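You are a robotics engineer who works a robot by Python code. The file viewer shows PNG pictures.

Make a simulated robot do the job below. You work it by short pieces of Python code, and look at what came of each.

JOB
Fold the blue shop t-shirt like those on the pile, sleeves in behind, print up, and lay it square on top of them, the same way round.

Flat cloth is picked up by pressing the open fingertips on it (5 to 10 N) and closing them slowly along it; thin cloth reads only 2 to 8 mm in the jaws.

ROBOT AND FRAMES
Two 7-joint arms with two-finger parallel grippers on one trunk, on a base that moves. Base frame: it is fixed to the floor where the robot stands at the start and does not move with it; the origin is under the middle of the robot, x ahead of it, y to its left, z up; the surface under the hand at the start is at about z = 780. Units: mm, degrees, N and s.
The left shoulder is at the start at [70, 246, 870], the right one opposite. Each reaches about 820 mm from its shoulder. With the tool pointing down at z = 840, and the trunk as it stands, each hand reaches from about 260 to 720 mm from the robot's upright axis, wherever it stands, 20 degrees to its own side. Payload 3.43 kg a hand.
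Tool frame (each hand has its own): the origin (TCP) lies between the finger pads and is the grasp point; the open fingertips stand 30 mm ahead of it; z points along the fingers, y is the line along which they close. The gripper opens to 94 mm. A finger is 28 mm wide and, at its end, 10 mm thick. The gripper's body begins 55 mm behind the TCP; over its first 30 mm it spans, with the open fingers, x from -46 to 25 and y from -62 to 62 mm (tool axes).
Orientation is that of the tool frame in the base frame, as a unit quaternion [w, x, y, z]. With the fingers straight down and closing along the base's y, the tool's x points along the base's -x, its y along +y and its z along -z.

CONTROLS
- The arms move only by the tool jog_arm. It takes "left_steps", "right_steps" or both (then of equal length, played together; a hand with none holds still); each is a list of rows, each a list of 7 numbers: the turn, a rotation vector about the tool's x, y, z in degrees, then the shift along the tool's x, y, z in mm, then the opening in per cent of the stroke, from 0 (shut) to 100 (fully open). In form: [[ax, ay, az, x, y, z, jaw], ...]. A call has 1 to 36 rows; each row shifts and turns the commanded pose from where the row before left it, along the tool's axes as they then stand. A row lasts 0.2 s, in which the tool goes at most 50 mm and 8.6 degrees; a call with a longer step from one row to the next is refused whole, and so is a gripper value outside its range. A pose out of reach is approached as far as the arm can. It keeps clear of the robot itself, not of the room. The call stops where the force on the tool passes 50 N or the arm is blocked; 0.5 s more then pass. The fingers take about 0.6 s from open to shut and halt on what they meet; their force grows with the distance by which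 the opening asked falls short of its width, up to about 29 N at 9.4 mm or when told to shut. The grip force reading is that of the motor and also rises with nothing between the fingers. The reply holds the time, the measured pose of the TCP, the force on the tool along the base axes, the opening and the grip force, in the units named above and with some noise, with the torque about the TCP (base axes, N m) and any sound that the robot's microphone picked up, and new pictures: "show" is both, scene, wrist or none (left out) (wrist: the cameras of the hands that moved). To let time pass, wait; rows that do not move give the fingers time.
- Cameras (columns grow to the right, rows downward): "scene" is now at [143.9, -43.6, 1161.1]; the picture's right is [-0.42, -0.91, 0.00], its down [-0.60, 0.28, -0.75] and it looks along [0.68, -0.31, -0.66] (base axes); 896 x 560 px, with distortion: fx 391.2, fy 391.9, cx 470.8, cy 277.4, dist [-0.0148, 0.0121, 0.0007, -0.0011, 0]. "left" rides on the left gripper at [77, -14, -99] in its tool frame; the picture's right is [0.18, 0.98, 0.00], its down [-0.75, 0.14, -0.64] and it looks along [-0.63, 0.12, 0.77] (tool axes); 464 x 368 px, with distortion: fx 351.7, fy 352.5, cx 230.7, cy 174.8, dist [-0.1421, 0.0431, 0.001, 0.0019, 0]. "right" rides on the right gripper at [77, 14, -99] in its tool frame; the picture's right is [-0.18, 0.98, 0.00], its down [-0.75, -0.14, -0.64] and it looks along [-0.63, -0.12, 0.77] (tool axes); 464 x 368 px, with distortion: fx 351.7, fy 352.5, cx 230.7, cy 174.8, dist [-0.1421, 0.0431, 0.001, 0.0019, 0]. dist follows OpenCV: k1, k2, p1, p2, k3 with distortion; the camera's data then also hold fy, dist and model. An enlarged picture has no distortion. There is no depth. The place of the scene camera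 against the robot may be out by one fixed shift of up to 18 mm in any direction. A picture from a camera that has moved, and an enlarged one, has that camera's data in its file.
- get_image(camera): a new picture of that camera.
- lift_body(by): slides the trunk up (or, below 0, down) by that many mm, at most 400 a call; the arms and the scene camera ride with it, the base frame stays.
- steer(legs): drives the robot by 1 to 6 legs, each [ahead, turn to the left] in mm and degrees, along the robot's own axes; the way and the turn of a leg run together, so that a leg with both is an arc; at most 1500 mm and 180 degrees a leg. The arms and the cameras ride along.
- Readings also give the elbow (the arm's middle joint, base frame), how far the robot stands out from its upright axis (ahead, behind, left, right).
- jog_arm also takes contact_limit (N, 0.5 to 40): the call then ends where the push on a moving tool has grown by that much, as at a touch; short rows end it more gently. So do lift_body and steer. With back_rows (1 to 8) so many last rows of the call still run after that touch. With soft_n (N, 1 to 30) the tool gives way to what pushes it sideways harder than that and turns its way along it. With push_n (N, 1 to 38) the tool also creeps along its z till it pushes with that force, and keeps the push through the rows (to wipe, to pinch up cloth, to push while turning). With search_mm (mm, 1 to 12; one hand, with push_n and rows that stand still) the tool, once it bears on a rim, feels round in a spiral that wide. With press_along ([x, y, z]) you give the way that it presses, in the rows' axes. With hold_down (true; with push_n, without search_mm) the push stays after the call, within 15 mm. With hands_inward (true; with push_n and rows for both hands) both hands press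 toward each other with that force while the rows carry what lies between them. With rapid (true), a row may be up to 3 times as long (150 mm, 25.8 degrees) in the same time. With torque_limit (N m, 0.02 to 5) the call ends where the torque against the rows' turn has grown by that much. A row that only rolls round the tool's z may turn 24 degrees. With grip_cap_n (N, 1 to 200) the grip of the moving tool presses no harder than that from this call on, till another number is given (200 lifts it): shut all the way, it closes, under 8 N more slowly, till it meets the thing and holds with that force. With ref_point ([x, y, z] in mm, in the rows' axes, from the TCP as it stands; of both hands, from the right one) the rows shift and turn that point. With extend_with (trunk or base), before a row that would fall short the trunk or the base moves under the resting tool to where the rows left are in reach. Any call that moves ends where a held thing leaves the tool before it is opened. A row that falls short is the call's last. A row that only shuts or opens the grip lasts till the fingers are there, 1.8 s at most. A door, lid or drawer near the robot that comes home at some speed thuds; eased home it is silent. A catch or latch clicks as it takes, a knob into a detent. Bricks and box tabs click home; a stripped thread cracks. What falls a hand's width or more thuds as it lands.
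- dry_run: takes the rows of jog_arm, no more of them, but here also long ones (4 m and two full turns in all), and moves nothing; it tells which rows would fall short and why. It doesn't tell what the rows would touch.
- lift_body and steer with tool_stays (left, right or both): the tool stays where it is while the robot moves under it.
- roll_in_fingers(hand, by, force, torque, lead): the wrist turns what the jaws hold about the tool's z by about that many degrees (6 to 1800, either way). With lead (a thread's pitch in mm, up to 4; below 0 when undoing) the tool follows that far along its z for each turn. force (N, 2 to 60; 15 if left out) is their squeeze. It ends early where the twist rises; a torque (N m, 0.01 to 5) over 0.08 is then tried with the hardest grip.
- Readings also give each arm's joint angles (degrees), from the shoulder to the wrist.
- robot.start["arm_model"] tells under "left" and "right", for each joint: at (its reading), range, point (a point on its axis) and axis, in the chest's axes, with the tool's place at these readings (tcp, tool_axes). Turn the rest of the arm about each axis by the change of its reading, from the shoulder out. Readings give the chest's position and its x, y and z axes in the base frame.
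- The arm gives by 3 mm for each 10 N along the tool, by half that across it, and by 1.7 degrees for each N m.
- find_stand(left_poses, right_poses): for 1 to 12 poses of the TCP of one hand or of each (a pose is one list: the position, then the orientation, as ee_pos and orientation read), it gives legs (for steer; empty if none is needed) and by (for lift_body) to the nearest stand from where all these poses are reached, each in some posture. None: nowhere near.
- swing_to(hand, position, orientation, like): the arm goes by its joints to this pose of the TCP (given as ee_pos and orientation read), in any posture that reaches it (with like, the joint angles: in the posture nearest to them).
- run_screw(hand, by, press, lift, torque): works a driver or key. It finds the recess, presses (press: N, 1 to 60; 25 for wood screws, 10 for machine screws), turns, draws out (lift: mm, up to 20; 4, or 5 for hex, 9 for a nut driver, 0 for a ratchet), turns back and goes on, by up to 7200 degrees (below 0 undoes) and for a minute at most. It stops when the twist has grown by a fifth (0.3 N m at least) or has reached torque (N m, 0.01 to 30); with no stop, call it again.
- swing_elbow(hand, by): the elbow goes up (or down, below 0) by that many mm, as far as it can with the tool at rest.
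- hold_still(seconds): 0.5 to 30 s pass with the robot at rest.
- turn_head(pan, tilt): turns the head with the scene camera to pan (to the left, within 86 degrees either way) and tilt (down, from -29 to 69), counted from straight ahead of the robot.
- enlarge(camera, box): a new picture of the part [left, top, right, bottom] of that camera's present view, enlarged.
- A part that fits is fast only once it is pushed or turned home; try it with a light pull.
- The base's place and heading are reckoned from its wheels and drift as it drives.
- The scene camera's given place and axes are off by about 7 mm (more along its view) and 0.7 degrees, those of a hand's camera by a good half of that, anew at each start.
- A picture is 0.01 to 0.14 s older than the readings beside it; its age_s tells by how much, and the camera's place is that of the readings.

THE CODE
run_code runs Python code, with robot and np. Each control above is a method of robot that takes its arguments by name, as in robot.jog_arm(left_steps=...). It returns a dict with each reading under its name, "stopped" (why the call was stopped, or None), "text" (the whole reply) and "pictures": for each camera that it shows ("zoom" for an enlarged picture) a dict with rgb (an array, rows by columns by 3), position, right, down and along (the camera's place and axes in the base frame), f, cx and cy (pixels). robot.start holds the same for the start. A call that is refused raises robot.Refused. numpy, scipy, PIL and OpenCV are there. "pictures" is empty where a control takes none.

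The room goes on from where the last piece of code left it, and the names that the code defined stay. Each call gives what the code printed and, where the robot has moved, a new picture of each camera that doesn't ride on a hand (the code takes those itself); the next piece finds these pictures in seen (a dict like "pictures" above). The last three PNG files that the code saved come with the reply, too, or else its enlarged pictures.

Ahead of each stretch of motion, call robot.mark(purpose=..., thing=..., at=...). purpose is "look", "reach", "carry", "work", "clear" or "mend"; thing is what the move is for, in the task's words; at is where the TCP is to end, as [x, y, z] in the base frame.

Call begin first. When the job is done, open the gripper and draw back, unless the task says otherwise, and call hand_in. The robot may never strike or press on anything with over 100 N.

Request:
begin()

```text
The code runs in /workdir/runs/start0.
t: 0.0
left_ee_pos: [420.1, 58.7, 1018.5]
left_orientation: [-0.001, 0.0, 1.0, 0.0]
left_contact_force: [0.0, 0.0, 0.0]
left_wrist_torque: [0.0, 0.0, 0.0]
left_gripper_width: 93.9
left_grasp_force: 0.0
left_joint angles: [147.2, 19.2, 71.6, 78.4, 93.4, 131.9, -171.3]
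left_elbow: [231.0, 315.0, 1103.0]
right_ee_pos: [414.7, -388.0, 1082.2]
right_orientation: [0.001, -0.001, 1.0, -0.001]
right_contact_force: [0.0, 0.0, 0.0]
right_wrist_torque: [0.0, 0.0, 0.0]
right_gripper_width: 93.9
right_grasp_force: 0.0
right_joint angles: [160.4, -16.0, -55.1, 69.1, 82.2, -142.0, 12.5]
right_elbow: [181.0, -190.0, 1133.0]
trunk travel left (down, up): [-450.0, 390.0]
robot x, y, heading: [1.7, 2.7, 0.1]
stands out: [480.0, 270.0, 390.0, 450.0]
chest position: [0.1, -0.1, 870.1]
chest axes: [[1.0, 0.0, -0.0001], [0.0, 1.0, 0.0001], [0.0001, -0.0001, 1.0]]
head pan, tilt: [-24.9, 41.7]
at 0 s; pictures: scene
```

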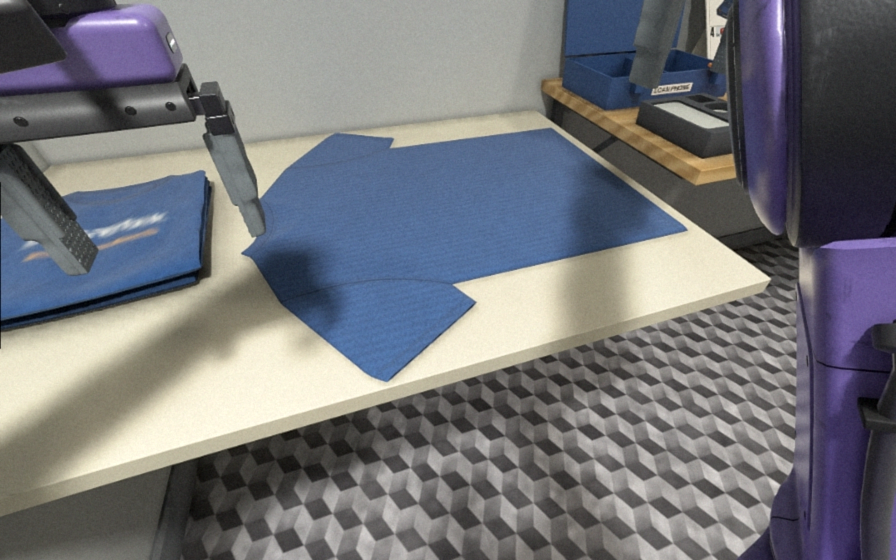

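```python
import numpy as np, cv2, json
from PIL import Image
print(robot.start.keys())
for k,v in robot.start.items():
    if k not in ('pictures','text'): print(k, v)
def save(p,name,scale=1):
    im=Image.fromarray(p['rgb'].astype(np.uint8))
    if scale!=1: im=im.resize((int(im.width*scale),int(im.height*scale)),Image.LANCZOS)
    im.save(name)
P0={}
for c in ('scene','left','right'):
    r=robot.get_image(camera=c)
    p=r['pictures'][c]
    P0[c]=p
    print(c,{k:v for k,v in p.items() if k!='rgb'})
    save(p,c+'0.png',2)
```

```text
dict_keys(['stopped', 'text', 't', 'left_ee_pos', 'left_orientation', 'left_contact_force', 'left_wrist_torque', 'left_gripper_width', 'left_grasp_force', 'left_joint angles', 'left_elbow', 'right_ee_pos', 'right_orientation', 'right_contact_force', 'right_wrist_torque', 'right_gripper_width', 'right_grasp_force', 'right_joint angles', 'right_elbow', 'trunk travel left (down, up)', 'robot x, y, heading', 'stands out', 'chest position', 'chest axes', 'head pan, tilt', 'pictures', 'arm_model'])
stopped None
t 0.0
left_ee_pos [420.1, 58.7, 1018.5]
left_orientation [-0.001, 0.0, 1.0, 0.0]
left_contact_force [0.0, 0.0, 0.0]
left_wrist_torque [0.0, 0.0, 0.0]
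left_gripper_width 93.9
left_grasp_force 0.0
left_joint angles [147.2, 19.2, 71.6, 78.4, 93.4, 131.9, -171.3]
left_elbow [231.0, 315.0, 1103.0]
right_ee_pos [414.7, -388.0, 1082.2]
right_orientation [0.001, -0.001, 1.0, -0.001]
right_contact_force [0.0, 0.0, 0.0]
right_wrist_torque [0.0, 0.0, 0.0]
right_gripper_width 93.9
right_grasp_force 0.0
right_joint angles [160.4, -16.0, -55.1, 69.1, 82.2, -142.0, 12.5]
right_elbow [181.0, -190.0, 1133.0]
trunk travel left (down, up) [-450.0, 390.0]
robot x, y, heading [1.7, 2.7, 0.1]
stands out [480.0, 270.0, 390.0, 450.0]
chest position [0.1, -0.1, 870.1]
chest axes [[1.0, 0.0, -0.0001], [0.0, 1.0, 0.0001], [0.0001, -0.0001, 1.0]]
head pan, tilt [-24.9, 41.7]
arm_model {'left': {'at': [147.18, 19.25, 71.58, 78.38, 93.43, 131.85, -171.31], 'range': [[-66.0, 170.0], [-23.0, 147.0], [-147.0, 147.0], [2.0, 144.0], [-164.0, 164.0], [-164.0, 164.0], [-172.0, 172.0]], 'point': [[69.9, 177.1, 0.1], [69.9, 246.3, 0.1], [114.4, 275.0, 69.0], [231.0, 315.2, 232.5], [299.9, 243.4, 281.7], [420.2, 58.9, 338.5], [420.1, 58.9, 283.5]], 'axis': [[0.0, -1.0, 0.0001], [-0.8404, 0.0, 0.542], [-0.5117, -0.3297, -0.7934], [0.7409, 0.2982, -0.6018], [-0.5292, 0.811, -0.2496], [0.1312, 0.8562, 0.4997], [0.0014, 0.0003, 1.0]], 'slides': [False, False, False, False, False, False, False], 'tcp': [419.9, 58.8, 148.5], 'tool_axes': [[-1.0, -0.0004, 0.0014], [-0.0004, 1.0, -0.0003], [-0.0014, -0.0003, -1.0]]}, 'right': {'at': [160.45, -15.97, -55.06, 69.15, 82.16, -141.96, 12.54], 'range': [[-66.0, 170.0], [-23.0, 147.0], [-147.0, 147.0], [2.0, 144.0], [-164.0, 164.0], [-164.0, 164.0], [-172.0, 172.0]], 'point': [[69.9, -177.0, 0.1], [69.9, -246.2, 0.1], [97.9, -222.3, 78.8], [181.3, -189.9, 263.0], [257.5, -242.3, 324.5], [414.3, -387.6, 402.3], [414.4, -387.6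, 347.3]], 'axis': [[0.0, -1.0, 0.0001], [0.9424, 0.0, -0.3346], [0.3217, 0.2751, 0.906], [0.7198, 0.5506, -0.4228], [0.6894, -0.6386, 0.342], [0.1898, -0.8456, -0.4989], [0.0012, -0.0012, -1.0]], 'slides': [False, False, False, False, False, False, False], 'tcp': [414.5, -387.8, 212.3], 'tool_axes': [[-1.0, -0.0013, -0.0012], [-0.0013, 1.0, -0.0012], [0.0012, -0.0012, -1.0]]}}
scene {'position': array([ 143.9,  -43.6, 1161.1]), 'right': array([-0.4213, -0.9069,  0.    ]), 'down': array([-0.6029,  0.2801, -0.747 ]), 'along': array([ 0.6775, -0.3147, -0.6648]), 'f': 391.2, 'cx': 470.8, 'cy': 277.4, 'fy': 391.9, 'dist': array([-0.0148,  0.0121,  0.0007, -0.0011,  0.    ]), 'model': 'radial', 'age_s': 0.124}
left {'position': array([ 344. ,   45. , 1118.5]), 'right': array([-1.84e-01,  9.83e-01,  5.00e-04]), 'down': array([0.7548, 0.141 , 0.6407]), 'along': array([ 0.6296,  0.1183, -0.7679]), 'f': 351.7, 'cx': 230.7, 'cy': 174.8, 'fy': 352.5, 'dist': array([-0.1421,  0.0431,  0.001 ,  0.0019,  0.    ]), 'model': 'radial', 'age_s': 0.111}
right {'position': array([ 336.7, -373.7, 1182. ]), 'right': array([ 1.834e-01,  9.831e-01, -6.000e-04]), 'down': array([ 0.7532, -0.1401,  0.6427]), 'along': array([ 0.6318, -0.1182, -0.7661]), 'f': 351.7, 'cx': 230.7, 'cy': 174.8, 'fy': 352.5, 'dist': array([-0.1421,  0.0431,  0.001 ,  0.0019,  0.    ]), 'model': 'radial', 'age_s': 0.133}
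at 0 s; pictures: scene0.png, left0.png, right0.png
```

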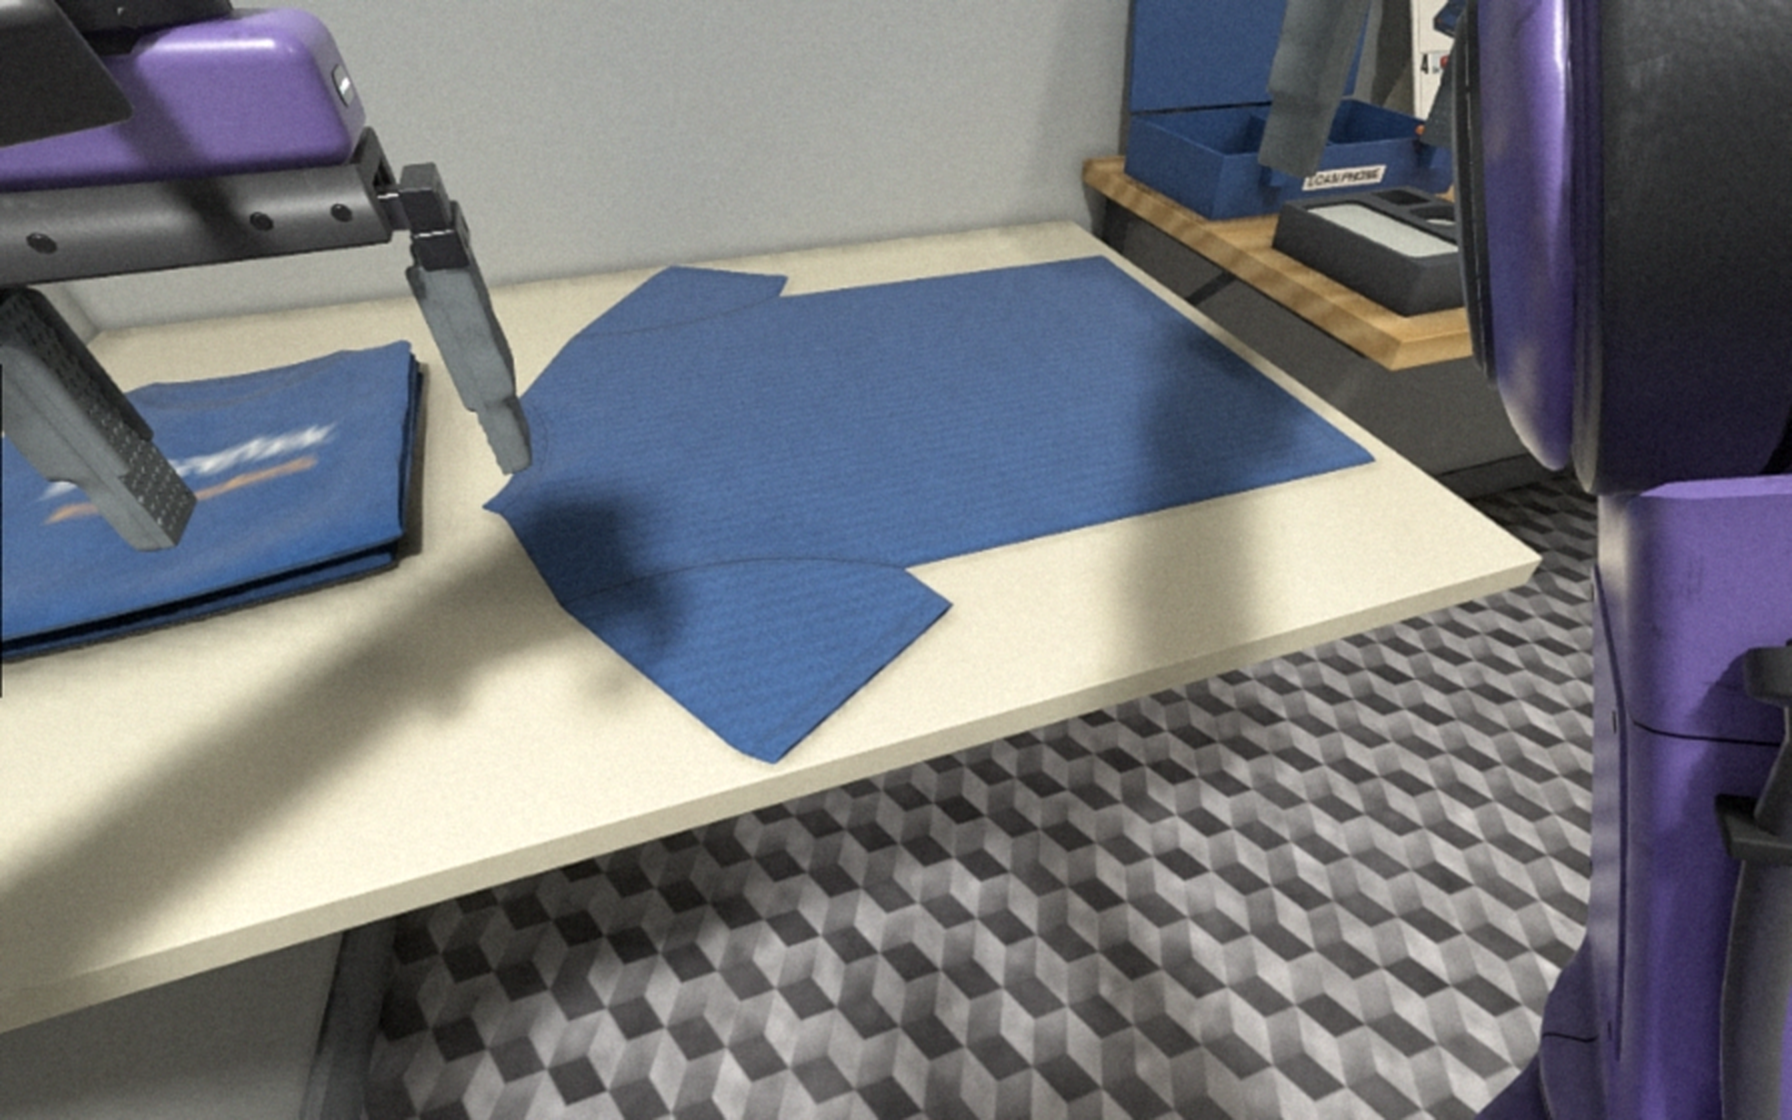

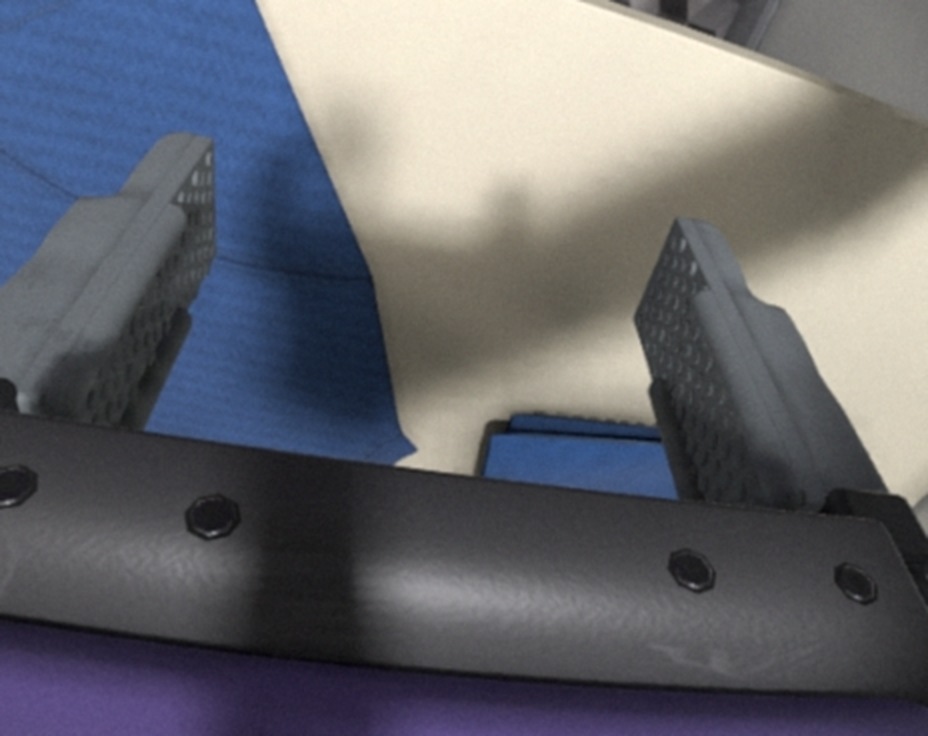

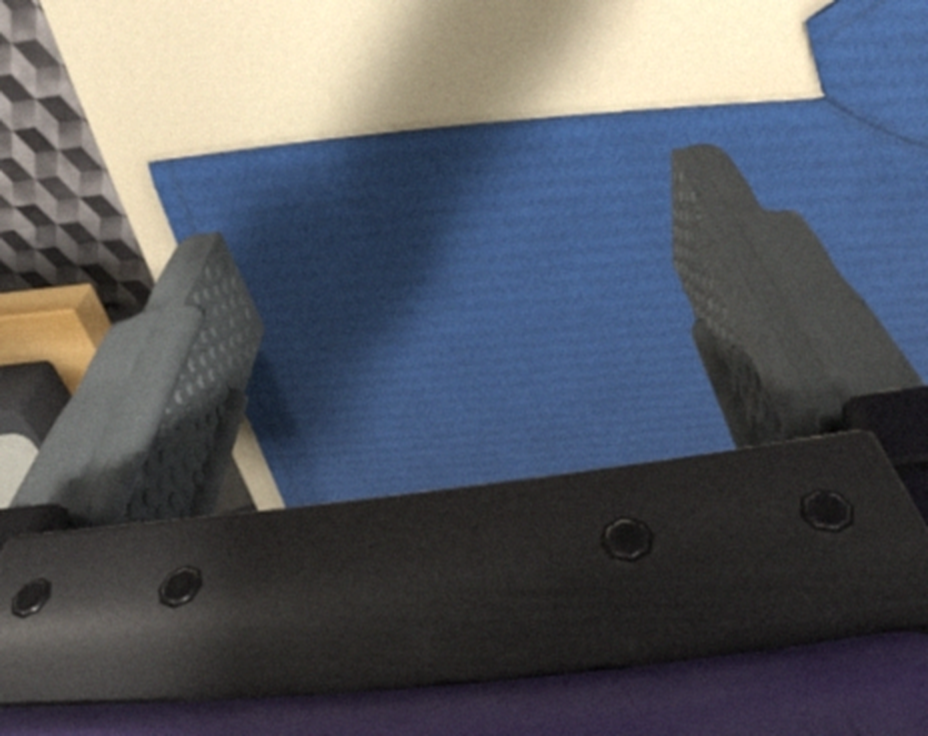

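```python
def proj(p,X):
    X=np.asarray(X,float)
    d=X-np.array(p['position'])
    x=d@np.array(p['right']);y=d@np.array(p['down']);z=d@np.array(p['along'])
    xn=x/z;yn=y/z
    if 'dist' in p and p['dist'] is not None:
        k1,k2,p1,p2,k3=p['dist']
        r2=xn*xn+yn*yn
        rad=1+k1*r2+k2*r2*r2+k3*r2**3
        xd=xn*rad+2*p1*xn*yn+p2*(r2+2*xn*xn)
        yd=yn*rad+p1*(r2+2*yn*yn)+2*p2*xn*yn
    else: xd,yd=xn,yn
    u=p['f']*xd+p['cx'];v=p.get('fy',p['f'])*yd+p['cy']
    bad=(z<=0)|(xn*xn+yn*yn>3)
    u=np.where(bad,-1e4,u)
    return np.stack([u,v],-1)
def ray(p,u,v):
    K=np.array([[p['f'],0,p['cx']],[0,p.get('fy',p['f']),p['cy']],[0,0,1]],float)
    D=np.array(p['dist'],float) if p.get('dist') is not None else np.zeros(5)
    n=cv2.undistortPoints(np.array([[[u,v]]],float),K,D)[0,0]
    d=n[0]*np.array(p['right'])+n[1]*np.array(p['down'])+np.array(p['along'])
    return np.array(p['position'],float),d/np.linalg.norm(d)
def hit(p,u,v,z=780):
    o,d=ray(p,u,v)
    return o+d*(z-o[2])/d[2]
def tri(obs):
    A=np.zeros((3,3));b=np.zeros(3)
    for p,u,v in obs:
        o,d=ray(p,u,v);M=np.eye(3)-np.outer(d,d);A+=M;b+=M@o
    X=np.linalg.solve(A,b)
    return X,[np.linalg.norm((np.eye(3)-np.outer(ray(p,u,v)[1],ray(p,u,v)[1]))@(X-ray(p,u,v)[0])) for p,u,v in obs]
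def ortho(p,z=780,xr=(200,1100),yr=(-800,600),s=1.0,name=None,grid=100,pts=None):
    xs=np.arange(xr[1],xr[0],-1/s);ys=np.arange(yr[1],yr[0],-1/s)
    Y,X=np.meshgrid(ys,xs)
    uv=proj(p,np.stack([X,Y,np.full_like(X,z)],-1)).astype(np.float32)
    im=cv2.remap(np.ascontiguousarray(p['rgb'].astype(np.uint8)),uv[...,0],uv[...,1],cv2.INTER_CUBIC)
    im=np.ascontiguousarray(im)
    if grid:
        ov=im.copy()
        for x in range(int(np.ceil(xr[0]/grid)*grid),int(xr[1])+1,grid):
            r=int(round((xr[1]-x)*s));cv2.line(ov,(0,r),(im.shape[1],r),(255,0,0),1);cv2.putText(im,str(x),(2,r-2),0,0.45,(255,0,0),1);cv2.putText(ov,str(x),(2,r-2),0,0.45,(255,0,0),1)
        for y in range(int(np.ceil(yr[0]/grid)*grid),int(yr[1])+1,grid):
            c=int(round((yr[1]-y)*s));cv2.line(ov,(c,0),(c,im.shape[0]),(255,0,0),1);cv2.putText(im,str(y),(c+2,12),0,0.45,(255,0,0),1);cv2.putText(ov,str(y),(c+2,12),0,0.45,(255,0,0),1)
        im=cv2.addWeighted(im,0.7,ov,0.3,0)
    if pts is not None:
        for q in pts:
            cv2.circle(im,(int(round((yr[1]-q[1])*s)),int(round((xr[1]-q[0])*s))),4,(0,255,0),1)
    if name: Image.fromarray(im).save(name)
    return im
ortho(P0['scene'],name='o_scene.png')
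ortho(P0['left'],name='o_left.png')
ortho(P0['right'],name='o_right.png')
S=P0['scene']
for n,(u,v) in dict(hemN=(1376,460),hemF=(1104,256),pitN=(905,568),pitF=(780,296),slN1=(952,604),slN2=(773,764),slF1=(787,276),slF2=(672,266),shN=(566,608),shF=(578,336),neckN=(484,508),tabN=(1540,556),tabF=(1074,222),tabL=(0,1000),tabFL=(100,332)).items():
    print(n,hit(S,u/2-.25,v/2-.25).round(0))
R_=P0['right'];L_=P0['left']
print(tri([(S,1376/2,460/2),(R_,150/2,162/2)]))
print(tri([(S,905/2,568/2),(R_,824/2,97/2)]))
print(tri([(S,952/2,604/2),(R_,806/2,21/2)]))
print(tri([(S,566/2,608/2),(L_,372/2,278/2)]))
print(tri([(S,484/2,508/2),(L_,417/2,451/2)]))
print(hit(R_,75,81),hit(R_,412,48.5),hit(L_,186,139),hit(L_,208.5,225.5))
```

```text
hemN [ 487. -612.  780.]
hemF [ 971. -658.  780.]
pitN [ 531. -194.  780.]
pitF [1025. -244.  780.]
slN1 [ 484. -209.  780.]
slN2 [412. -63. 780.]
slF1 [1079. -268.  780.]
slF2 [1171. -146.  780.]
shN [591.  31. 780.]
shF [1018.  -19.  780.]
neckN [735.  80. 780.]
tabN [ 346. -624.  780.]
tabF [1095. -691.  780.]
tabL [440. 279. 780.]
tabFL [1242.  444.  780.]
(array([ 476.36091856, -594.41021079,  791.41461426]), [np.float64(0.25842577521309396), np.float64(0.25842577521304305)])
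(array([ 512.41650124, -190.10148662,  792.8581845 ]), [np.float64(4.0094207237865325), np.float64(4.009420723786551)])
(array([ 466.97528257, -204.77881226,  792.97159852]), [np.float64(4.265477027585469), np.float64(4.2654770275854865)])
(array([571.80445014,  32.35562018, 793.17081544]), [np.float64(4.801138562317573), np.float64(4.801138562317651)])
(array([707.21530631,  77.8771843 , 794.75020026]), [np.float64(4.608640190412372), np.float64(4.608640190412394)])
[ 480.67435609 -600.72989911  780.        ] [ 514.32939307 -187.00155312  780.        ] [578.00078362  36.21254282 780.        ] [719.93797013  83.25418462 780.        ]
at 0 s; pictures: o_scene.png, o_left.png, o_right.png
```

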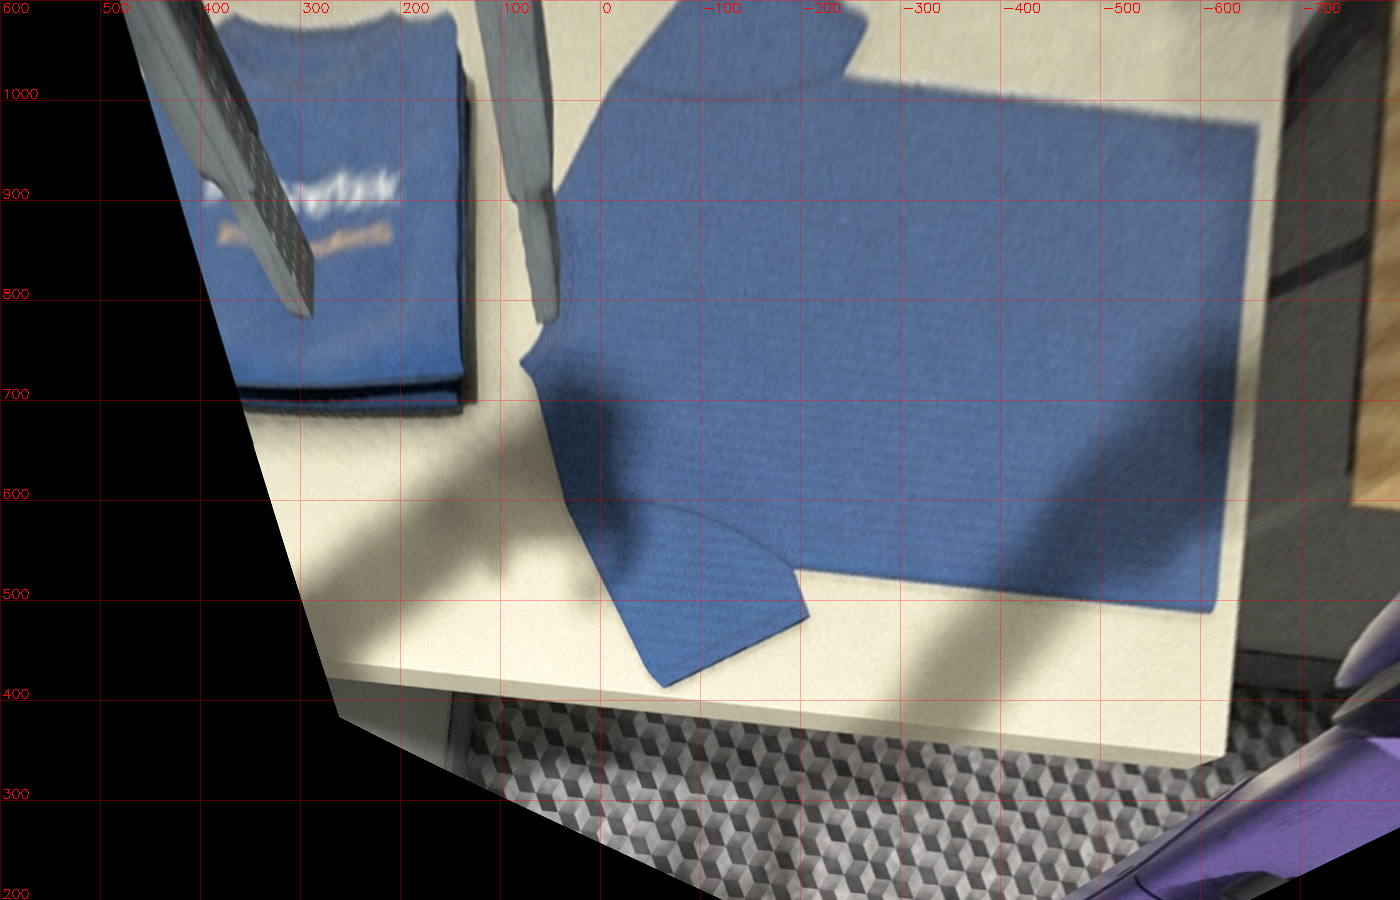

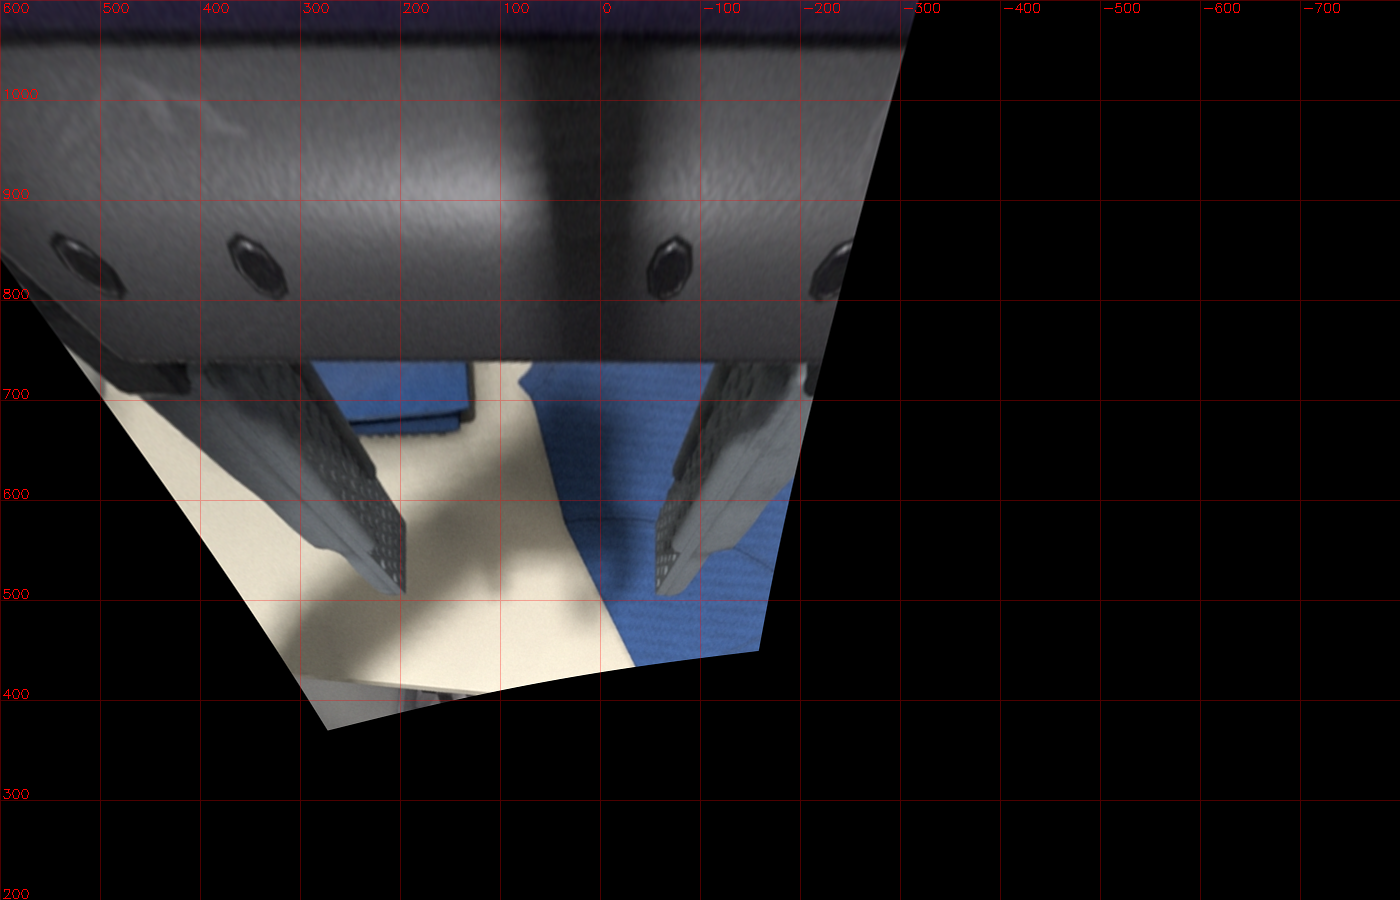

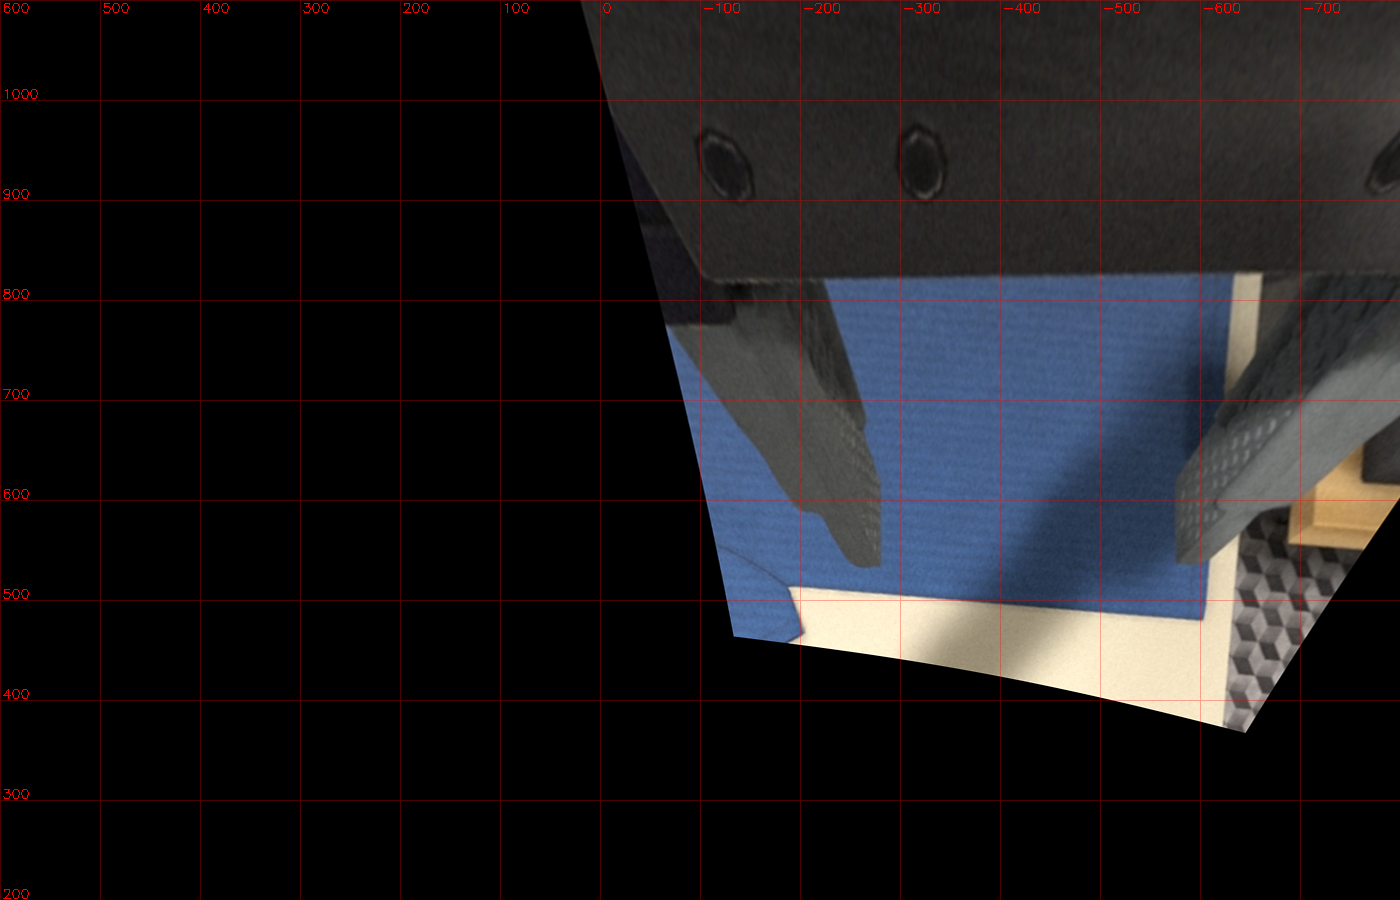

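```python
Z=[]
for i,b in enumerate(([0,150,260,350],[200,110,500,300],[230,240,520,400])):
    r=robot.enlarge(camera='scene',box=b);p=r['pictures']['zoom'];Z.append(p);save(p,f'z{i}.png');print(p['rgb'].shape,{k:v for k,v in p.items() if k!='rgb'})
for uv in ((196,462),(165,559),(150,559),(170,468),(760,245),(560,420)):
    print(uv,hit(S,*uv,z=0).round(0))
```

```text
(563, 896, 3) {'position': array([ 143.9,  -43.6, 1161.1]), 'right': array([-0.4213, -0.9069,  0.    ]), 'down': array([-0.6029,  0.2801, -0.747 ]), 'along': array([ 0.6775, -0.3147, -0.6648]), 'f': 1100.2, 'cx': 1312.9, 'cy': 359.1, 'age_s': 0.124}
(563, 896, 3) {'position': array([ 143.9,  -43.6, 1161.1]), 'right': array([-0.4213, -0.9069,  0.    ]), 'down': array([-0.6029,  0.2801, -0.747 ]), 'along': array([ 0.6775, -0.3147, -0.6648]), 'f': 1156.6, 'cx': 805.8, 'cy': 496.3, 'age_s': 0.124}
(563, 896, 3) {'position': array([ 143.9,  -43.6, 1161.1]), 'right': array([-0.4213, -0.9069,  0.    ]), 'down': array([-0.6029,  0.2801, -0.747 ]), 'along': array([ 0.6775, -0.3147, -0.6648]), 'f': 1206.4, 'cx': 744.0, 'cy': 150.4, 'age_s': 0.124}
(196, 462) [931. 476.   0.]
(165, 559) [699. 530.   0.]
(150, 559) [715. 563.   0.]
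(170, 468) [944. 543.   0.]
(760, 245) [  942. -1997.     0.]
(560, 420) [ 592. -564.    0.]
at 0 s; pictures: z0.png, z1.png, z2.png
```

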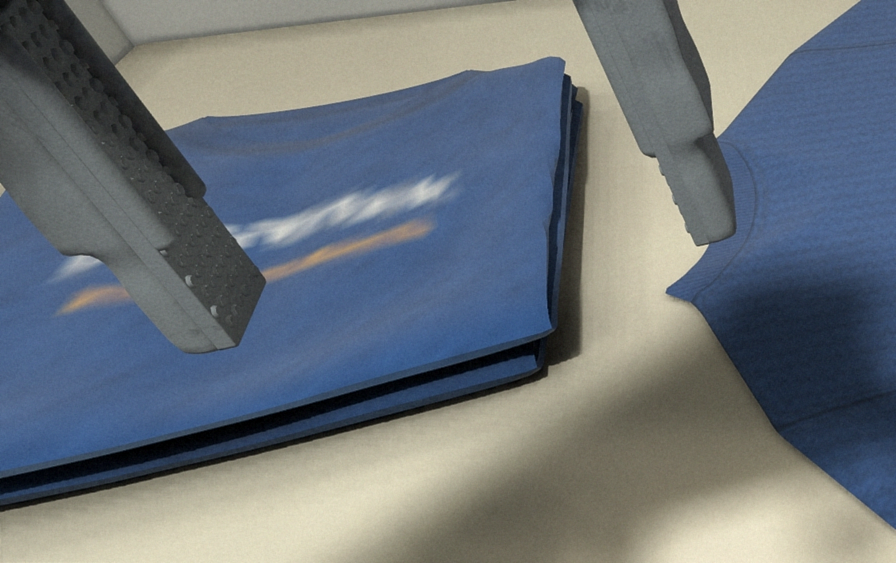

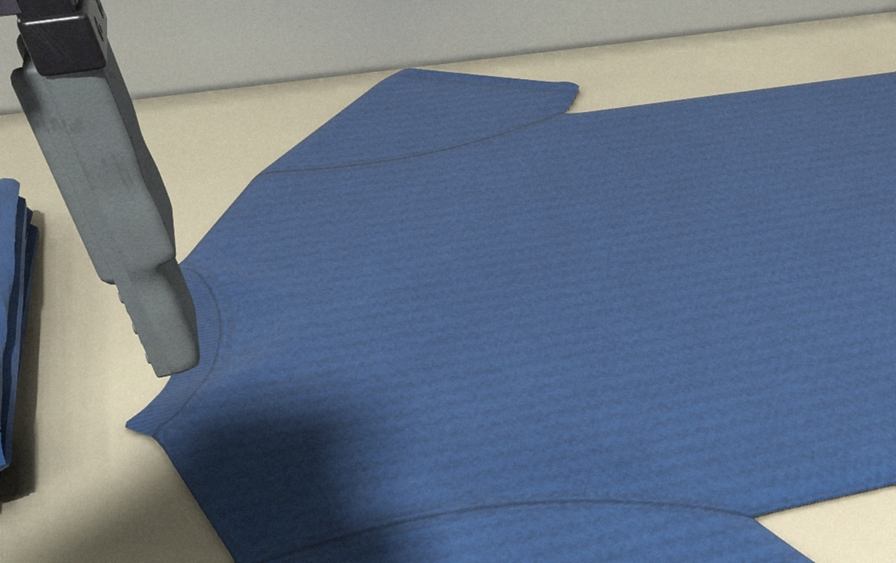

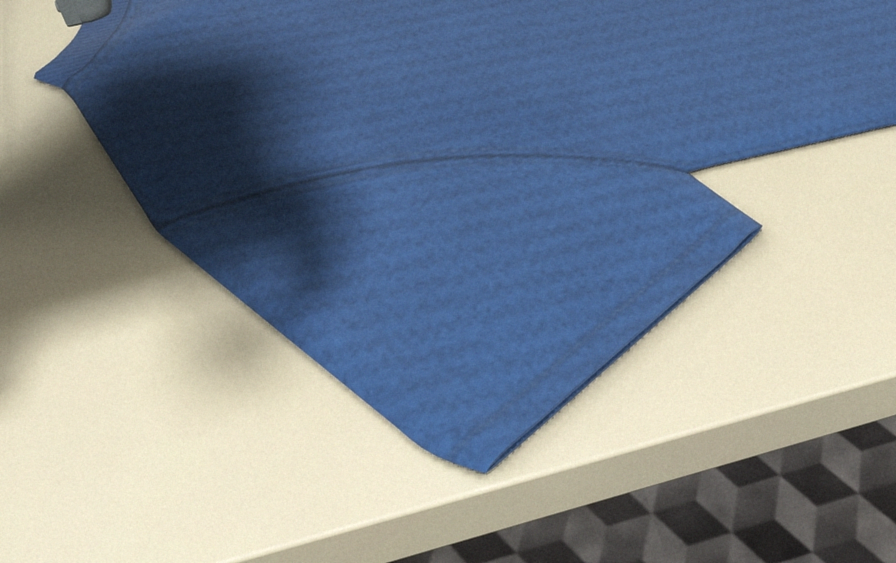

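```python
robot.mark(purpose='look',thing='pile of folded shirts',at=[420,59,1018])
r=robot.turn_head(pan=20,tilt=45)
print(r['text'])
S1=r['pictures']['scene'];save(S1,'s1.png',2)
ortho(S1,name='o1.png',xr=(200,1300),yr=(-400,800))
```

```text
t: 1.5
left_ee_pos: [420.2, 58.7, 1018.5]
left_orientation: [-0.001, 0.0, 1.0, 0.0]
left_contact_force: [0.1, -0.1, 0.0]
left_wrist_torque: [0.02, 0.03, 0.0]
left_gripper_width: 93.9
left_grasp_force: 0.0
left_joint angles: [147.2, 19.2, 71.6, 78.4, 93.4, 131.9, -171.3]
left_elbow: [231.0, 315.0, 1103.0]
right_ee_pos: [414.7, -388.0, 1082.2]
right_orientation: [0.001, -0.001, 1.0, -0.001]
right_contact_force: [0.1, -0.2, 0.0]
right_wrist_torque: [0.02, 0.01, 0.0]
right_gripper_width: 93.9
right_grasp_force: 0.0
right_joint angles: [160.4, -16.0, -55.1, 69.1, 82.2, -142.0, 12.5]
right_elbow: [181.0, -190.0, 1133.0]
trunk travel left (down, up): [-450.0, 390.0]
robot x, y, heading: [1.7, 2.7, 0.1]
stands out: [480.0, 270.0, 390.0, 450.0]
chest position: [0.1, 0.0, 870.1]
chest axes: [[1.0, 0.0, -0.0001], [0.0, 1.0, 0.0], [0.0001, 0.0, 1.0]]
head pan, tilt: [20.0, 44.9]
at 2 s; pictures: scene, s1.png, o1.png
```

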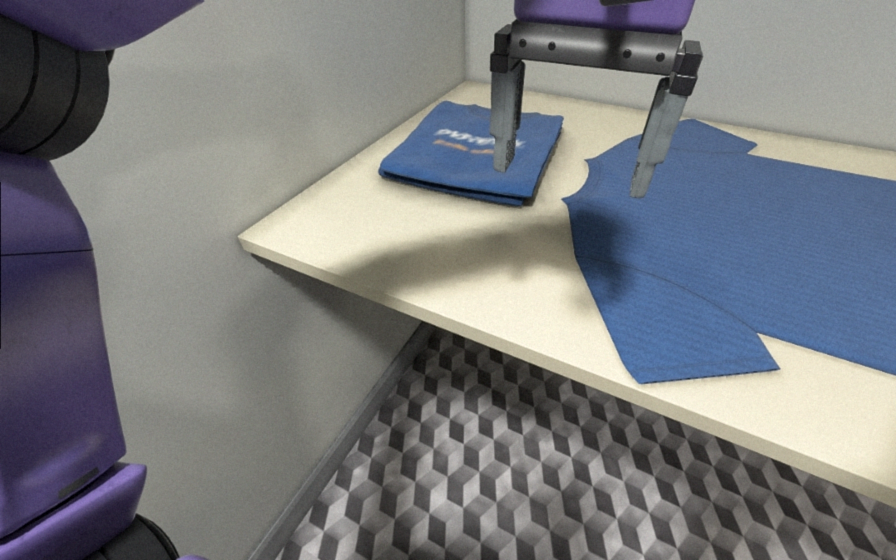

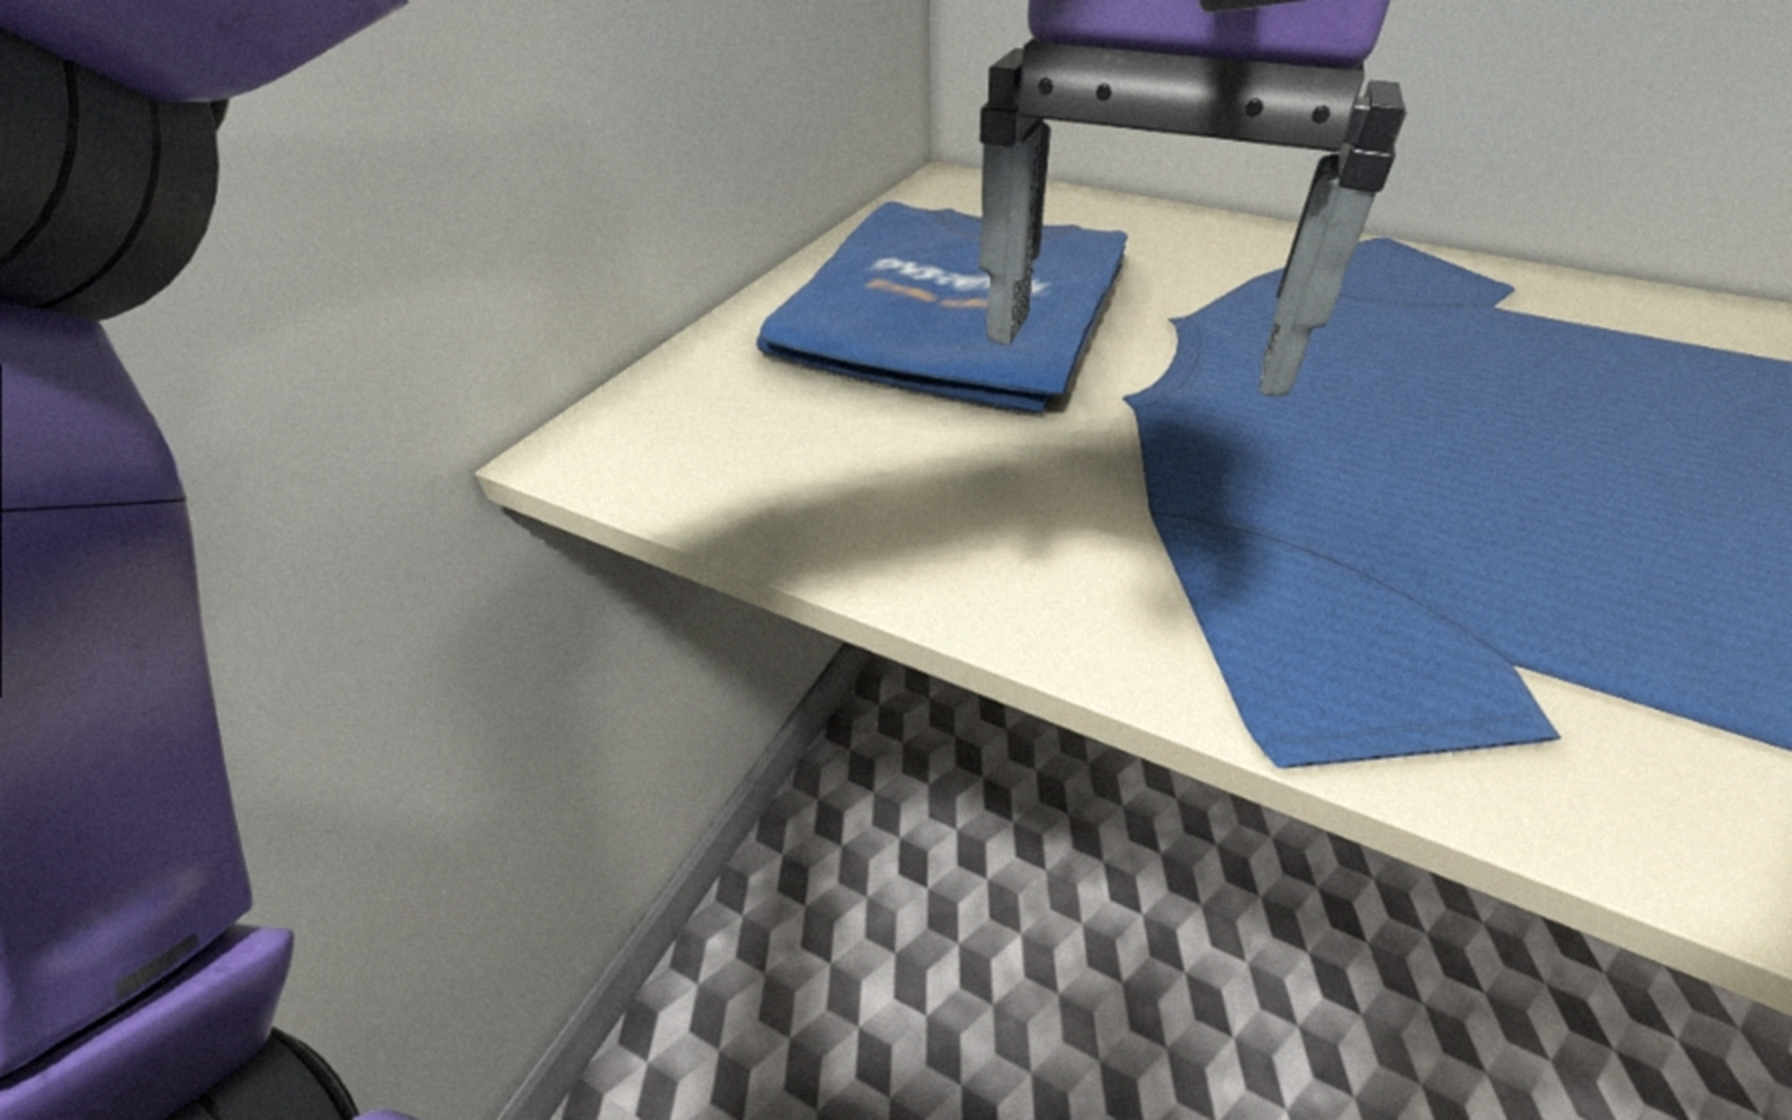

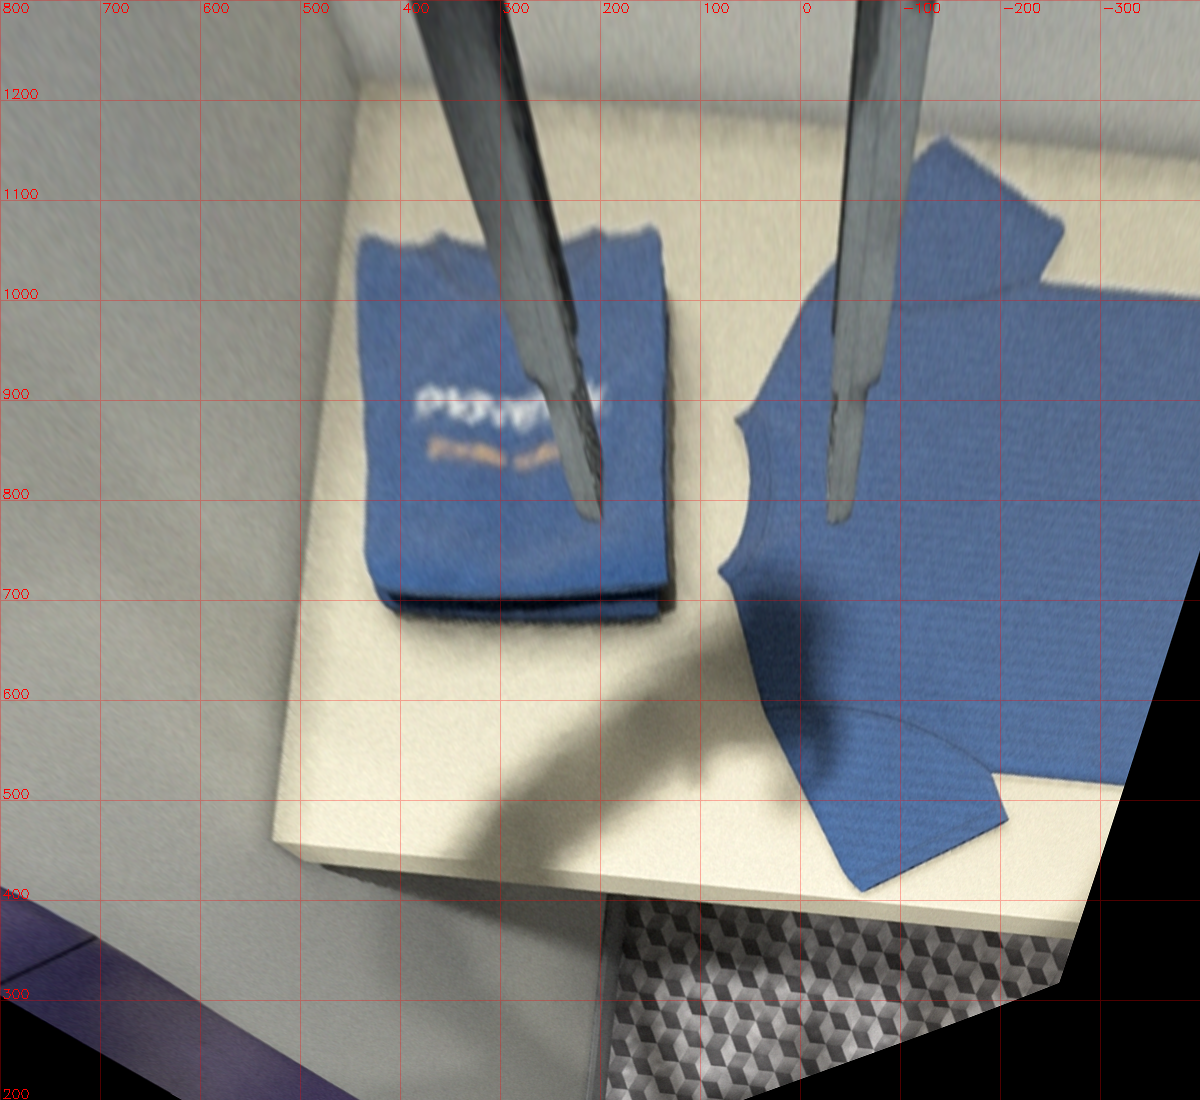

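```python
Z1=[]
for i,b in enumerate(([370,85,600,225],[370,140,550,225],[420,90,580,150])):
    r=robot.enlarge(camera='scene',box=b);p=r['pictures']['zoom'];Z1.append(p);save(p,f'z{i}.png',1.5);print(p['rgb'].shape,{k:v for k,v in p.items() if k!='rgb'})
```

```text
(563, 896, 3) {'position': array([ 144. ,   34. , 1155.3]), 'right': array([ 3.412e-01, -9.400e-01, -1.000e-04]), 'down': array([-0.6638, -0.2409, -0.708 ]), 'along': array([ 0.6655,  0.2416, -0.7062]), 'f': 1517.3, 'cx': 391.8, 'cy': 757.7, 'age_s': 0.111}
(563, 896, 3) {'position': array([ 144. ,   34. , 1155.3]), 'right': array([ 3.412e-01, -9.400e-01, -1.000e-04]), 'down': array([-0.6638, -0.2409, -0.708 ]), 'along': array([ 0.6655,  0.2416, -0.7062]), 'f': 1941.9, 'cx': 501.1, 'cy': 753.1, 'age_s': 0.111}
(563, 896, 3) {'position': array([ 144. ,   34. , 1155.3]), 'right': array([ 3.412e-01, -9.400e-01, -1.000e-04]), 'down': array([-0.6638, -0.2409, -0.708 ]), 'along': array([ 0.6655,  0.2416, -0.7062]), 'f': 2180.6, 'cx': 283.4, 'cy': 1160.5, 'age_s': 0.111}
at 2 s; pictures: z0.png, z1.png, z2.png
```

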